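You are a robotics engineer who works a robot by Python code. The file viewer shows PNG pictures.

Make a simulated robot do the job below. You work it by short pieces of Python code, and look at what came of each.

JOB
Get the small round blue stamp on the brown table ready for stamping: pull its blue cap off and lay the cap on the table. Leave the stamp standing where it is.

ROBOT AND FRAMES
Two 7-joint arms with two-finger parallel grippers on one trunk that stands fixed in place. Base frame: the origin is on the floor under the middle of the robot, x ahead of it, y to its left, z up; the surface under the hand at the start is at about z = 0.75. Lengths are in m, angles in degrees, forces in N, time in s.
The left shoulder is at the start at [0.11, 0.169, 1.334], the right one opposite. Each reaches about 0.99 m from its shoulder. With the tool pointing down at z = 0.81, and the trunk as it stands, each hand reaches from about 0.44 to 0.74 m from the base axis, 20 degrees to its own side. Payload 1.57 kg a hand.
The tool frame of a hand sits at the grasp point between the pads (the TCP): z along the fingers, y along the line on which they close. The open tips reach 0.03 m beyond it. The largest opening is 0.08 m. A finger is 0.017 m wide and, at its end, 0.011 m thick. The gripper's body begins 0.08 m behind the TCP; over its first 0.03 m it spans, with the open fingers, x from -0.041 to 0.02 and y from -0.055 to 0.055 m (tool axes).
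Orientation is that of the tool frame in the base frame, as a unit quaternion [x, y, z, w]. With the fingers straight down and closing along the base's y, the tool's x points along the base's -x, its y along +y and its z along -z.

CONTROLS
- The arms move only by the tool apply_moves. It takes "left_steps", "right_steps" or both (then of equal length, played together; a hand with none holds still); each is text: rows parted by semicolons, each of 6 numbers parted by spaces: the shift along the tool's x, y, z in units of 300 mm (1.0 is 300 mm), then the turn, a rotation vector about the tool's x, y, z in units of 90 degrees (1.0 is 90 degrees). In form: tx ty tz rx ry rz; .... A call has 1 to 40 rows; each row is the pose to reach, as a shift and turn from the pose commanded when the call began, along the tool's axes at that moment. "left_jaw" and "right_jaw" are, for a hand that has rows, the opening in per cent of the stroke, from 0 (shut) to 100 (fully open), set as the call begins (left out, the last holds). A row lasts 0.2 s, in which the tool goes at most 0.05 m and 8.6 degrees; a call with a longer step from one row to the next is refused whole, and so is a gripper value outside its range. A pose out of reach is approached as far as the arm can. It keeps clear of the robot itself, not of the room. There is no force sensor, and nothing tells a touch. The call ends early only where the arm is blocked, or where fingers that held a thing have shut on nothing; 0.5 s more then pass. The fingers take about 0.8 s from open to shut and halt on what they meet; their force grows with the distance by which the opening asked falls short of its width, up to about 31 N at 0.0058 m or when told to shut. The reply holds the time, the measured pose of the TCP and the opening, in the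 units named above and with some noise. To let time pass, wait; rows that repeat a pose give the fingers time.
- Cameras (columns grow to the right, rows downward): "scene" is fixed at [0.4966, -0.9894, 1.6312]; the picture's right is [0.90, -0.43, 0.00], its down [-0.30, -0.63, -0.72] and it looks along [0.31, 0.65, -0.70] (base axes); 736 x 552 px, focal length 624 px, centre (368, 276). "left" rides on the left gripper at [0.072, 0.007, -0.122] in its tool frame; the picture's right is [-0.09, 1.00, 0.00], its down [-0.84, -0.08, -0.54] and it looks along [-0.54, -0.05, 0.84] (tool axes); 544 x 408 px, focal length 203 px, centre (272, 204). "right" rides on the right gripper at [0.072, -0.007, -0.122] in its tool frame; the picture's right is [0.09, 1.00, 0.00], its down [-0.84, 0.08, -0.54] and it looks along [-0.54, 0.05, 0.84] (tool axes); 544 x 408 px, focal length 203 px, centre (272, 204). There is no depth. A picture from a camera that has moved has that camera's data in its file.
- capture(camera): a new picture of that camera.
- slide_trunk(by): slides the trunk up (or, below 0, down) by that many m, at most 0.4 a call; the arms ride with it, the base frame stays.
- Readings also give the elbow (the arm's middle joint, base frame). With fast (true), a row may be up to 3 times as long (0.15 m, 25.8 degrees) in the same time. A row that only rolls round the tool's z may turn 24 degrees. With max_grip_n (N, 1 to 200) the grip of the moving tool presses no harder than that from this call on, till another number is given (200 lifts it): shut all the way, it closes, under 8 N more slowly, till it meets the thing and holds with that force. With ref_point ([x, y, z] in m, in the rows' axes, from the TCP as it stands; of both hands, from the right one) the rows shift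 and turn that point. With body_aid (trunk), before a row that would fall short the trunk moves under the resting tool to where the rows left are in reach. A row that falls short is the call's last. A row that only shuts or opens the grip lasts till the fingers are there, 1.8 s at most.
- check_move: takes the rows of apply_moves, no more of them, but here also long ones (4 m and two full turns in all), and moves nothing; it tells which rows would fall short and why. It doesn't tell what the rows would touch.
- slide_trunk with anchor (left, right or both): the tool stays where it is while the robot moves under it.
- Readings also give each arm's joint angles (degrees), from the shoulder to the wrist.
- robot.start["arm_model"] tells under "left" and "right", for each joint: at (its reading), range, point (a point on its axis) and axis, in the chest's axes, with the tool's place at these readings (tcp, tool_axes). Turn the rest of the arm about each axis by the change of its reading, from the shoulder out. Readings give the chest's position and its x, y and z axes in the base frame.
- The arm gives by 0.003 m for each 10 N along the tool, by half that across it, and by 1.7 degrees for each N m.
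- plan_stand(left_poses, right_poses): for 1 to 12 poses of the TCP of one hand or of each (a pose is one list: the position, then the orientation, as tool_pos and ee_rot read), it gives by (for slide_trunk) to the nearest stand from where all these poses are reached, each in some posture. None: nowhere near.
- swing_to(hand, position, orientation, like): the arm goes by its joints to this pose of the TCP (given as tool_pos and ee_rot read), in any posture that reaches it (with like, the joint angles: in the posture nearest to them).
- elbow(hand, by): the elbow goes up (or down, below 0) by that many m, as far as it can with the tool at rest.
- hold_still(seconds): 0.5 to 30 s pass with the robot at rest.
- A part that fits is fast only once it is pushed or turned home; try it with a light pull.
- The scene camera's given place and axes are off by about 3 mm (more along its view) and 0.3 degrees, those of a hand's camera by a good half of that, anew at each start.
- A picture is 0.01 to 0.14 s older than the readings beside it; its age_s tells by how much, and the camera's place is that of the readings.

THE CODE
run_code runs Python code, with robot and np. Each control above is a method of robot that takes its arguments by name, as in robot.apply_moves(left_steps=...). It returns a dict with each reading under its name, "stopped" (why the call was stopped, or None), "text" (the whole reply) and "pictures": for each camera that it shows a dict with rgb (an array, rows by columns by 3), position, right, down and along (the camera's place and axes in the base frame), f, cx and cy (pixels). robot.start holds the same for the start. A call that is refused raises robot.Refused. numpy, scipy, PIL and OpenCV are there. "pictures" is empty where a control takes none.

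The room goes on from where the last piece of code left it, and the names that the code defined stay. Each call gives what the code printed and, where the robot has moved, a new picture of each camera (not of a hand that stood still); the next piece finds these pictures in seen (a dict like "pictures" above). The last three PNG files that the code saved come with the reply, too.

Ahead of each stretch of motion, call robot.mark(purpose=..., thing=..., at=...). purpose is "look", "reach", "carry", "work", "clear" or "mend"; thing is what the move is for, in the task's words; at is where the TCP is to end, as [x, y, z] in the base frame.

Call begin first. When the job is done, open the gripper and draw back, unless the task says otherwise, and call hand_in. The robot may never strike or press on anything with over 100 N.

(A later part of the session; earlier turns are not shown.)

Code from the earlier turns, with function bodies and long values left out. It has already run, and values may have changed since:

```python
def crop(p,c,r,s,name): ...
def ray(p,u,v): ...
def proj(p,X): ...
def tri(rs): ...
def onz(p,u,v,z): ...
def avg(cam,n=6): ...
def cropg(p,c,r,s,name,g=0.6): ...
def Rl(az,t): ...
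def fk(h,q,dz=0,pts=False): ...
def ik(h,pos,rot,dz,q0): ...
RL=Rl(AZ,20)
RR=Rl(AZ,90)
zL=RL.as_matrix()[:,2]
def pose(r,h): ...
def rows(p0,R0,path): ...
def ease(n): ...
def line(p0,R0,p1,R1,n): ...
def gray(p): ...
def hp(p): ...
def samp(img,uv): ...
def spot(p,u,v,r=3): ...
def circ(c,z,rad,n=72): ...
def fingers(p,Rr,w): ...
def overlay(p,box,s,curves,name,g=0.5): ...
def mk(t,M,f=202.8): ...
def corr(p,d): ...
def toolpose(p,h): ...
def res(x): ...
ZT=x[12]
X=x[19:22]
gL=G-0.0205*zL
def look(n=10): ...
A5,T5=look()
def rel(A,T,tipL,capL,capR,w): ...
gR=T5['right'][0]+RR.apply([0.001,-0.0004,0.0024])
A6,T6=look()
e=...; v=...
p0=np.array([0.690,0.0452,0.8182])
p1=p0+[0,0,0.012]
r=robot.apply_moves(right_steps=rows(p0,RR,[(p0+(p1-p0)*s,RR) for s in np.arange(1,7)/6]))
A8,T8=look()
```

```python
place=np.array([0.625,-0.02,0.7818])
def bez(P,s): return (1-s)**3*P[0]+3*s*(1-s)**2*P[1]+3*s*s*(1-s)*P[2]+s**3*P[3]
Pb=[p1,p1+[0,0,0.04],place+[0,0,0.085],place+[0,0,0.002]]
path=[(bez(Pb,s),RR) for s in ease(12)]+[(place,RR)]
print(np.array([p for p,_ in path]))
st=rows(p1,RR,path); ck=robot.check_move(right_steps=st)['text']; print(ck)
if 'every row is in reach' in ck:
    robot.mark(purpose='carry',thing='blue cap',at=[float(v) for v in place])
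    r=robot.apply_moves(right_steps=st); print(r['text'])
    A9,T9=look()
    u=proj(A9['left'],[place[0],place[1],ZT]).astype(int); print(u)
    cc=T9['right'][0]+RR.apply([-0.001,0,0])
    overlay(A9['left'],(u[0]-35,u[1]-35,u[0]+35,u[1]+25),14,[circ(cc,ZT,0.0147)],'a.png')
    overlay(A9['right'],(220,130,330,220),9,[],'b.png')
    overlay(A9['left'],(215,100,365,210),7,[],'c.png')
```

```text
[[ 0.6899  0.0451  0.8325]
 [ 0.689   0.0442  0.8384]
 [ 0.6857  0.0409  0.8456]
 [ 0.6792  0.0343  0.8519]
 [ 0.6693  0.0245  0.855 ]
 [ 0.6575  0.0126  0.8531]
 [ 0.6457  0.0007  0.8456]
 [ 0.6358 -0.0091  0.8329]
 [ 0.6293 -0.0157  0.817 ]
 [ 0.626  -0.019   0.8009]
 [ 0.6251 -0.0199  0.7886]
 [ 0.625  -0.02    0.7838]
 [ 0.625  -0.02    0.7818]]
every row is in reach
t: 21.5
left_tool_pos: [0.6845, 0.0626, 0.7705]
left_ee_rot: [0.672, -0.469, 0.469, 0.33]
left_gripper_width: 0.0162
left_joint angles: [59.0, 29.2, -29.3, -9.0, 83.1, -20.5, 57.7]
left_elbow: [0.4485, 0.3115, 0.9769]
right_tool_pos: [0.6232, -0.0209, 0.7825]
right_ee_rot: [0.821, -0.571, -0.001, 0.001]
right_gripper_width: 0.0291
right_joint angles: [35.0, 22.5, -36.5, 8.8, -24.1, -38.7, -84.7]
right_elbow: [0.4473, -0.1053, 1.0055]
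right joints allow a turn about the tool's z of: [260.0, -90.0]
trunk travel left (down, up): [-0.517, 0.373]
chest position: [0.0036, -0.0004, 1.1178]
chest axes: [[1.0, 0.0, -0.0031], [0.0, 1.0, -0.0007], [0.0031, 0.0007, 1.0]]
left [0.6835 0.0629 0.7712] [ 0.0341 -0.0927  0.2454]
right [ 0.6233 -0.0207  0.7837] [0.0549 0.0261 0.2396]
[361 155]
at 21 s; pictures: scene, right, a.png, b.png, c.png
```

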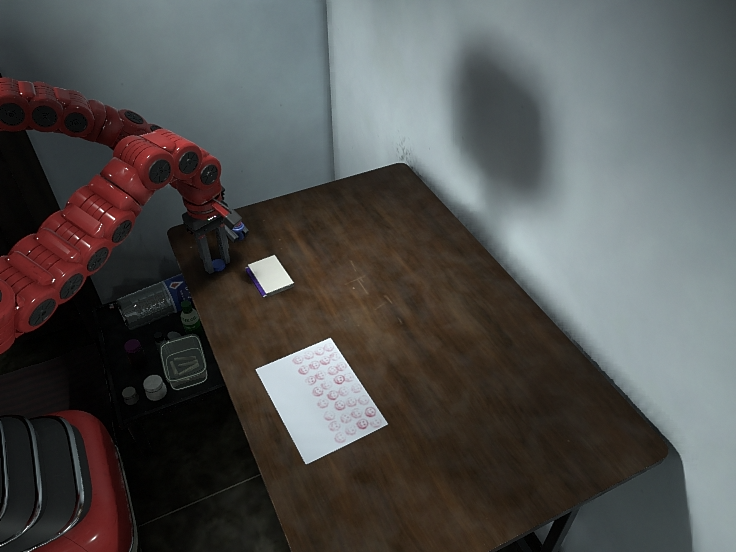

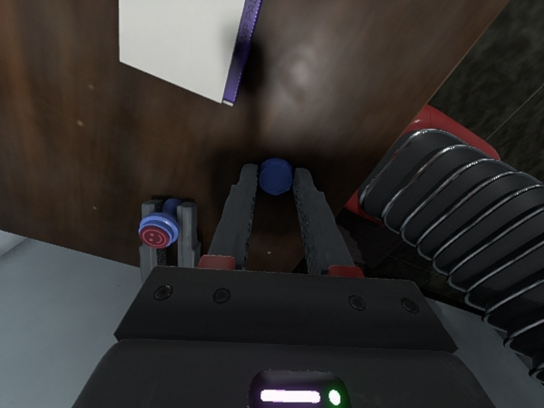

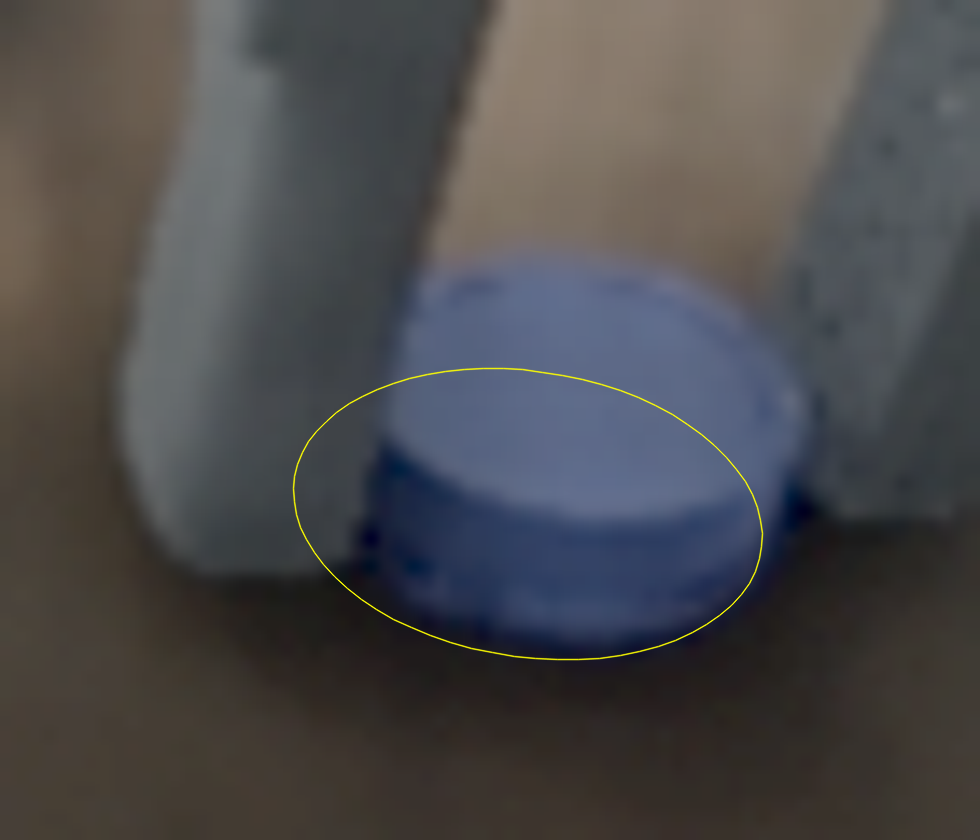

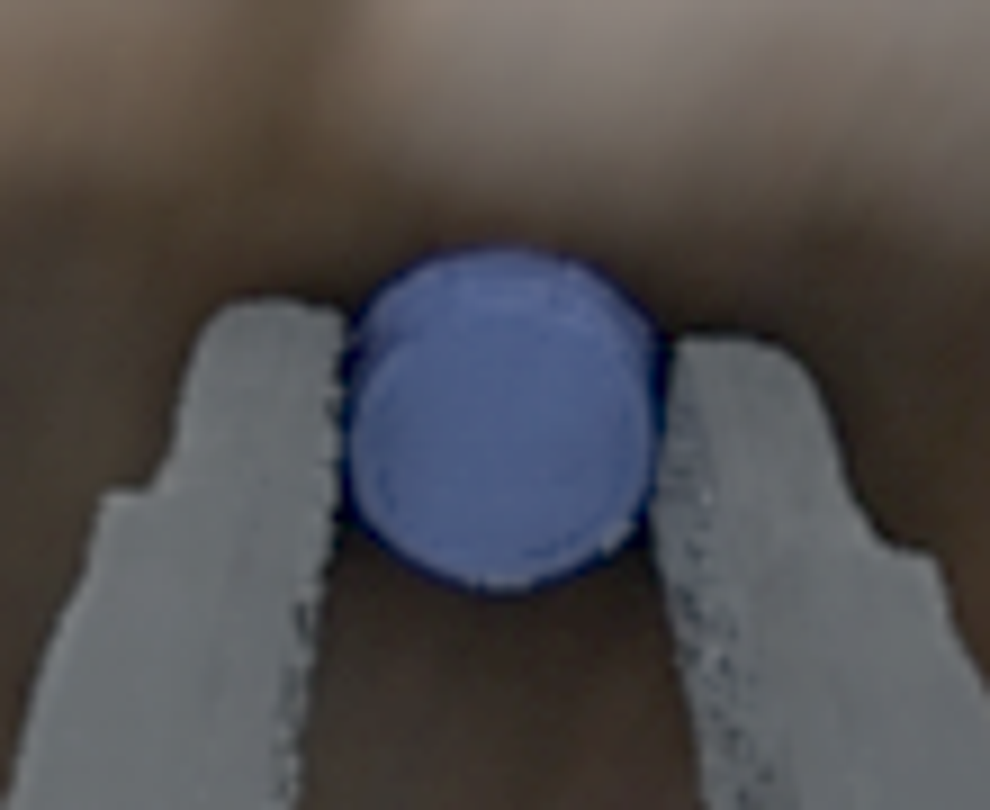

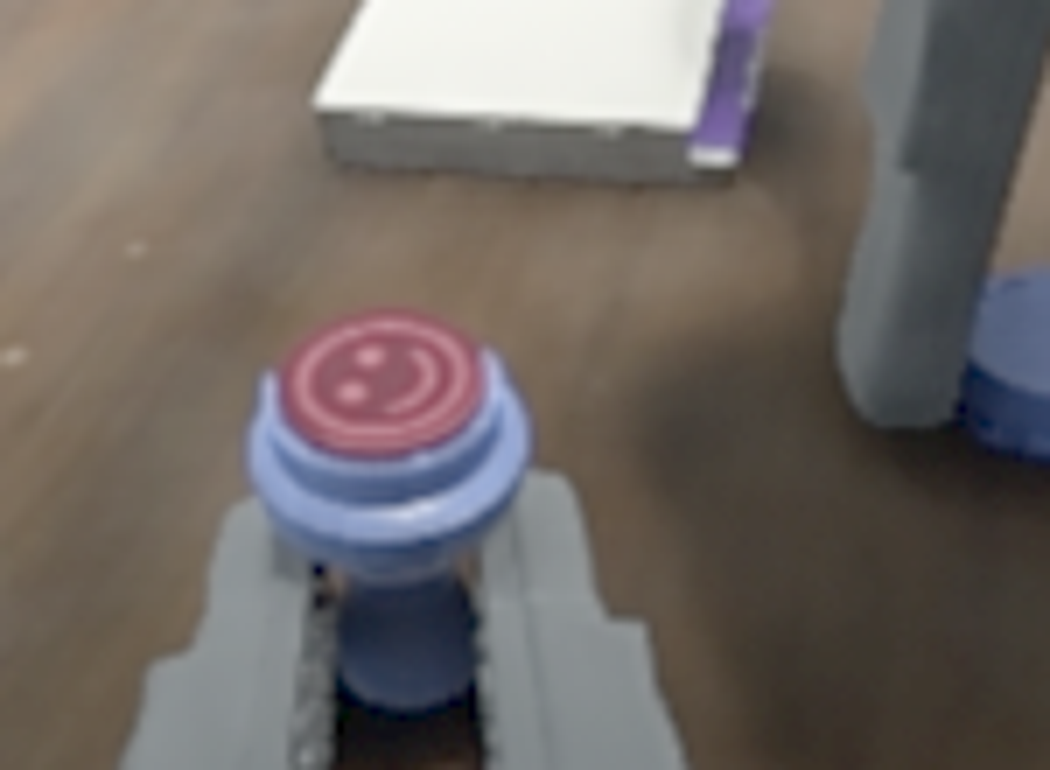

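```python
robot.mark(purpose='clear',thing='blue cap and blue stamp',at=[float(v) for v in place])
r=robot.apply_moves(left_steps='0 0 0 0 0 0',right_steps='0 0 0 0 0 0',left_jaw=50,right_jaw=56); print(r['text'])
A10,T10=look()
overlay(A10['left'],(215,100,405,215),6,[],'a.png')
overlay(A10['right'],(110,130,340,270),5,[],'b.png')
```

```text
t: 22.0
left_tool_pos: [0.6841, 0.064, 0.7701]
left_ee_rot: [0.669, -0.469, 0.472, 0.33]
left_gripper_width: 0.0403
left_joint angles: [59.3, 29.0, -29.3, -8.9, 83.0, -20.5, 57.3]
left_elbow: [0.4479, 0.3162, 0.9737]
right_tool_pos: [0.6237, -0.0217, 0.7823]
right_ee_rot: [0.821, -0.572, -0.001, 0.002]
right_gripper_width: 0.0449
right_joint angles: [34.6, 22.6, -36.2, 8.8, -23.8, -38.7, -84.7]
right_elbow: [0.4454, -0.103, 1.007]
left joints allow a turn about the tool's z of: [270.0, -130.0]
right joints allow a turn about the tool's z of: [260.0, -90.0]
trunk travel left (down, up): [-0.517, 0.373]
chest position: [0.0037, -0.0005, 1.1178]
chest axes: [[1.0, 0.0, -0.0032], [0.0, 1.0, -0.0007], [0.0032, 0.0007, 1.0]]
left [0.6837 0.064  0.7699] [-0.1595 -0.3911 -0.1293]
right [ 0.6232 -0.0202  0.7839] [ 0.1073 -0.1253  0.2792]
at 22 s; pictures: scene, right, left, a.png, b.png
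```

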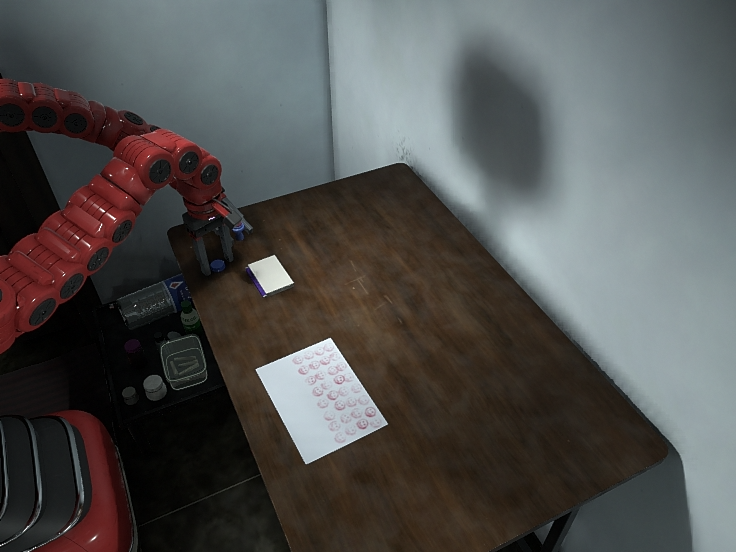

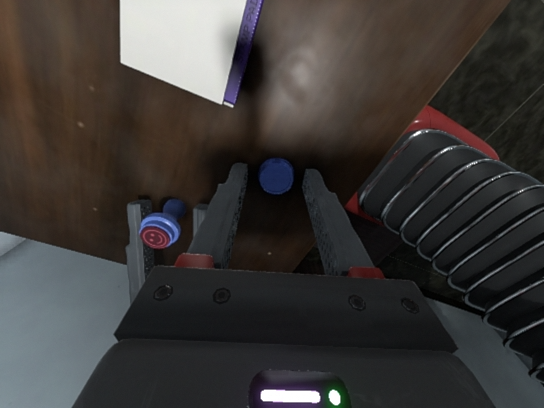

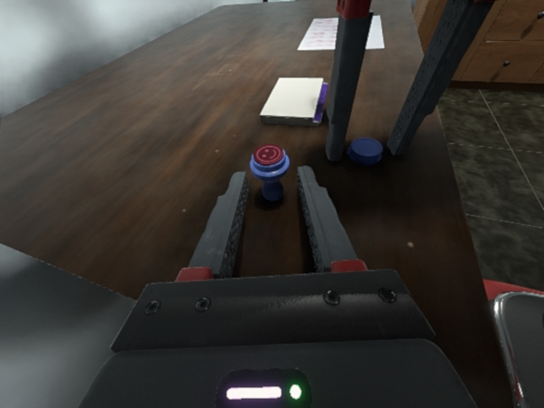

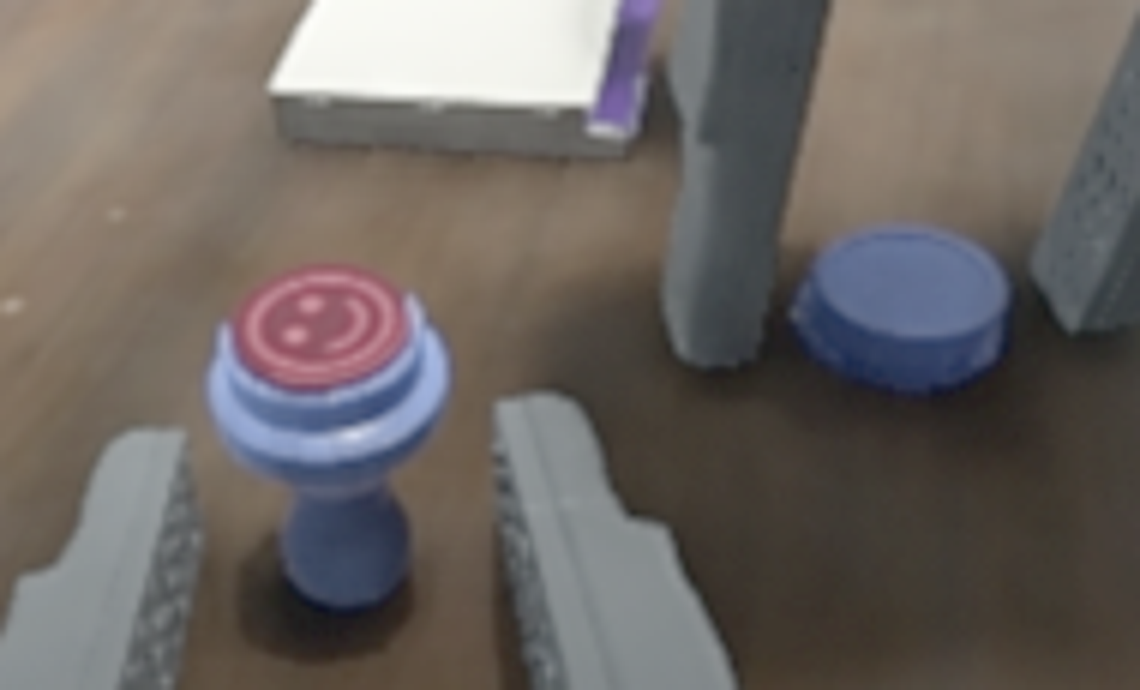

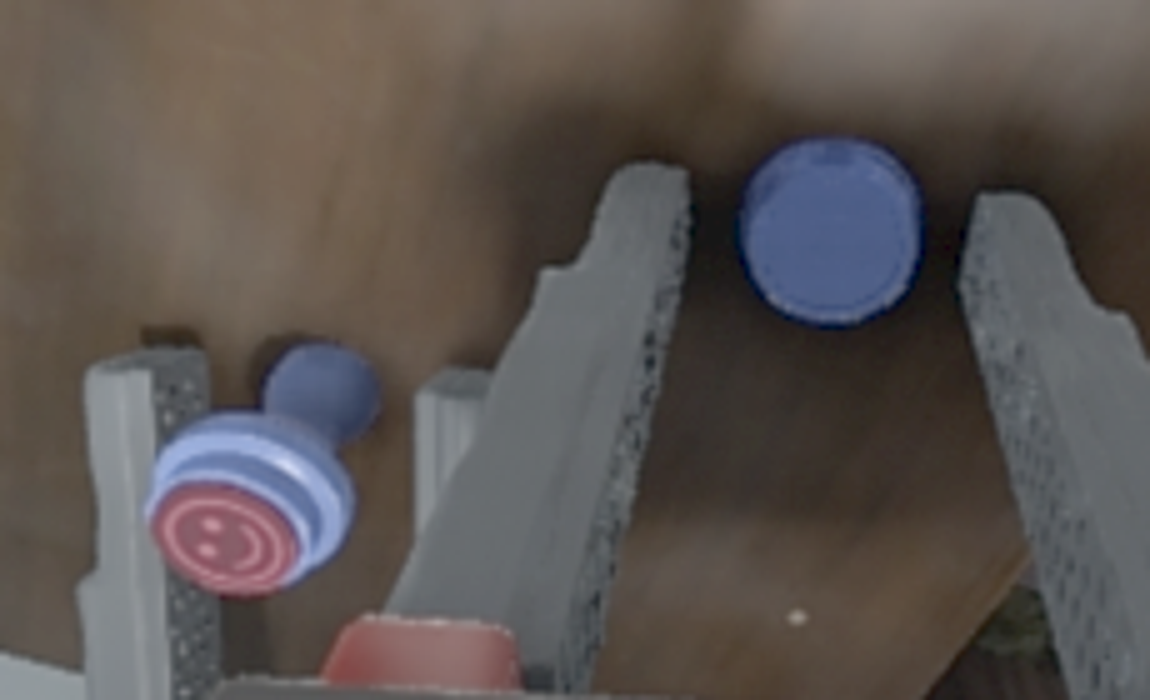

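```python
eL=gL-0.11*zL+[0,0,0.04]; eR=place+[0.02,-0.05,0.14]
pl=[(bez([gL,gL-0.05*zL,gL-0.09*zL,eL],s),RL) for s in ease(9)]
pr=[(bez([place,place+[0,0,0.05],place+[0,0,0.10],eR],s),RR) for s in ease(9)]
ls,rs=rows(gL,RL,pl),rows(place,RR,pr)
ck=robot.check_move(left_steps=ls,right_steps=rs)['text']; print(ck)
if 'every row is in reach' in ck:
    robot.mark(purpose='clear',thing='blue stamp and blue cap',at=[float(v) for v in eL])
    r=robot.apply_moves(left_steps=ls,right_steps=rs); print(r['text'])
    A11,T11=look()
    cv=[circ(X,ZT+0.035,0.014),circ(X,ZT+0.003,0.0085)]
    overlay(A11['left'],(220,110,380,220),6,cv,'a.png')
    cropg(avg('scene'),(240,255),60,8,'b.png')
```

```text
every row is in reach
t: 24.3
left_tool_pos: [0.6489, 0.1598, 0.8481]
left_ee_rot: [0.67, -0.47, 0.471, 0.329]
left_gripper_width: 0.0403
left_joint angles: [74.5, 37.3, -36.6, -11.5, 100.8, -25.8, 55.2]
left_elbow: [0.4129, 0.3645, 1.0563]
right_tool_pos: [0.6427, -0.071, 0.9229]
right_ee_rot: [0.821, -0.571, -0.002, 0.001]
right_gripper_width: 0.0449
right_joint angles: [38.7, 35.0, -31.0, 5.9, 15.2, -39.9, -80.1]
right_elbow: [0.476, -0.1669, 1.1411]
left joints allow a turn about the tool's z of: [220.0, -110.0]
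right joints allow a turn about the tool's z of: [250.0, -90.0]
trunk travel left (down, up): [-0.517, 0.373]
chest position: [0.0037, -0.0005, 1.1173]
chest axes: [[1.0, 0.0001, -0.0032], [-0.0001, 1.0, -0.0006], [0.0032, 0.0006, 1.0]]
left [0.6494 0.1599 0.8481] [-0.0381 -0.2991 -0.1425]
right [ 0.6429 -0.071   0.9244] [ 0.2011 -0.0261  0.2666]
at 24 s; pictures: scene, right, left, a.png, b.png
```

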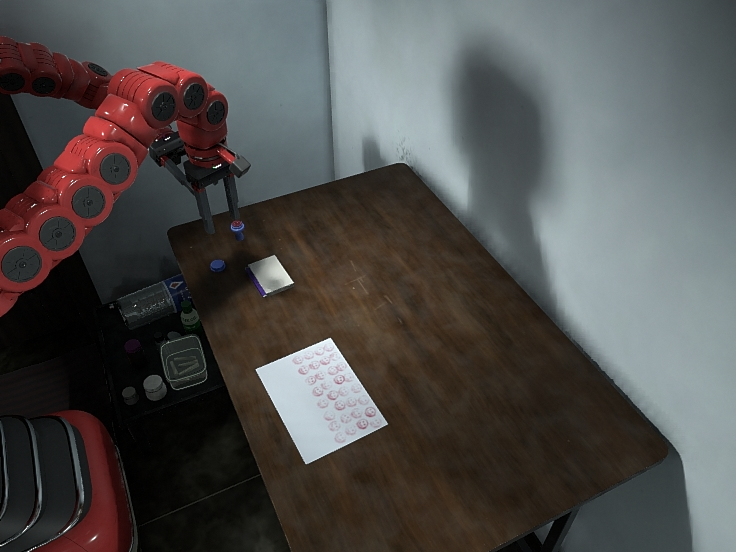

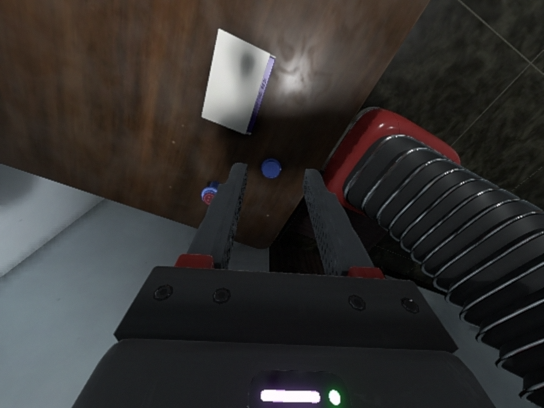

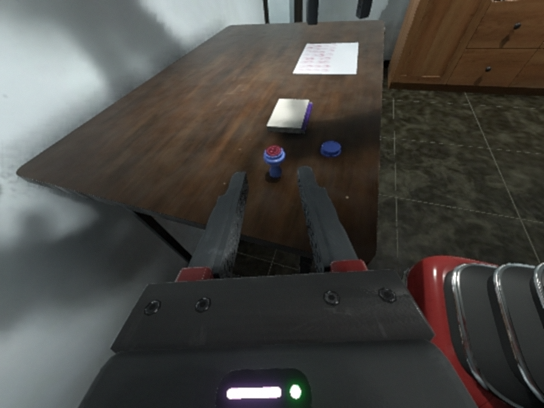

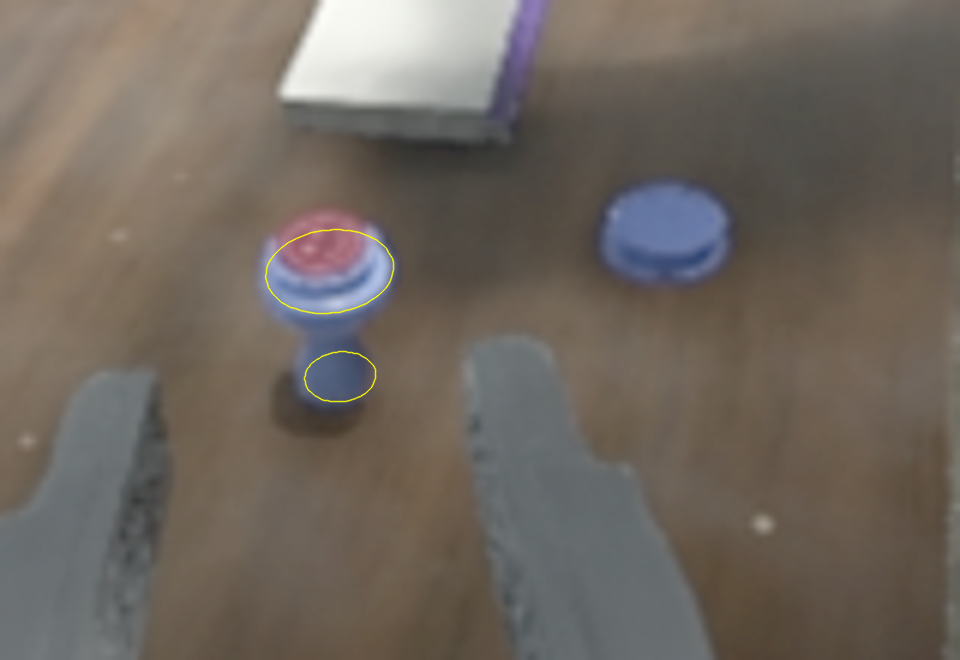

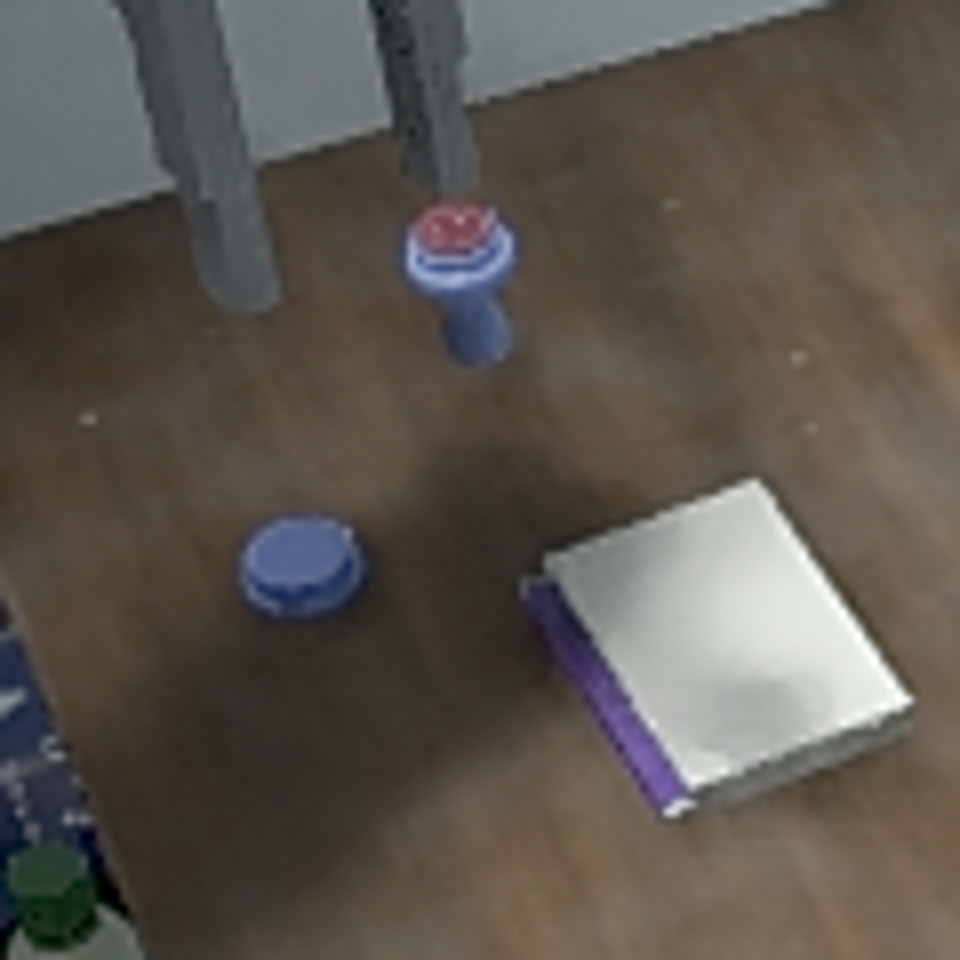

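Request:
hand_in()

```text
Handed in.
```

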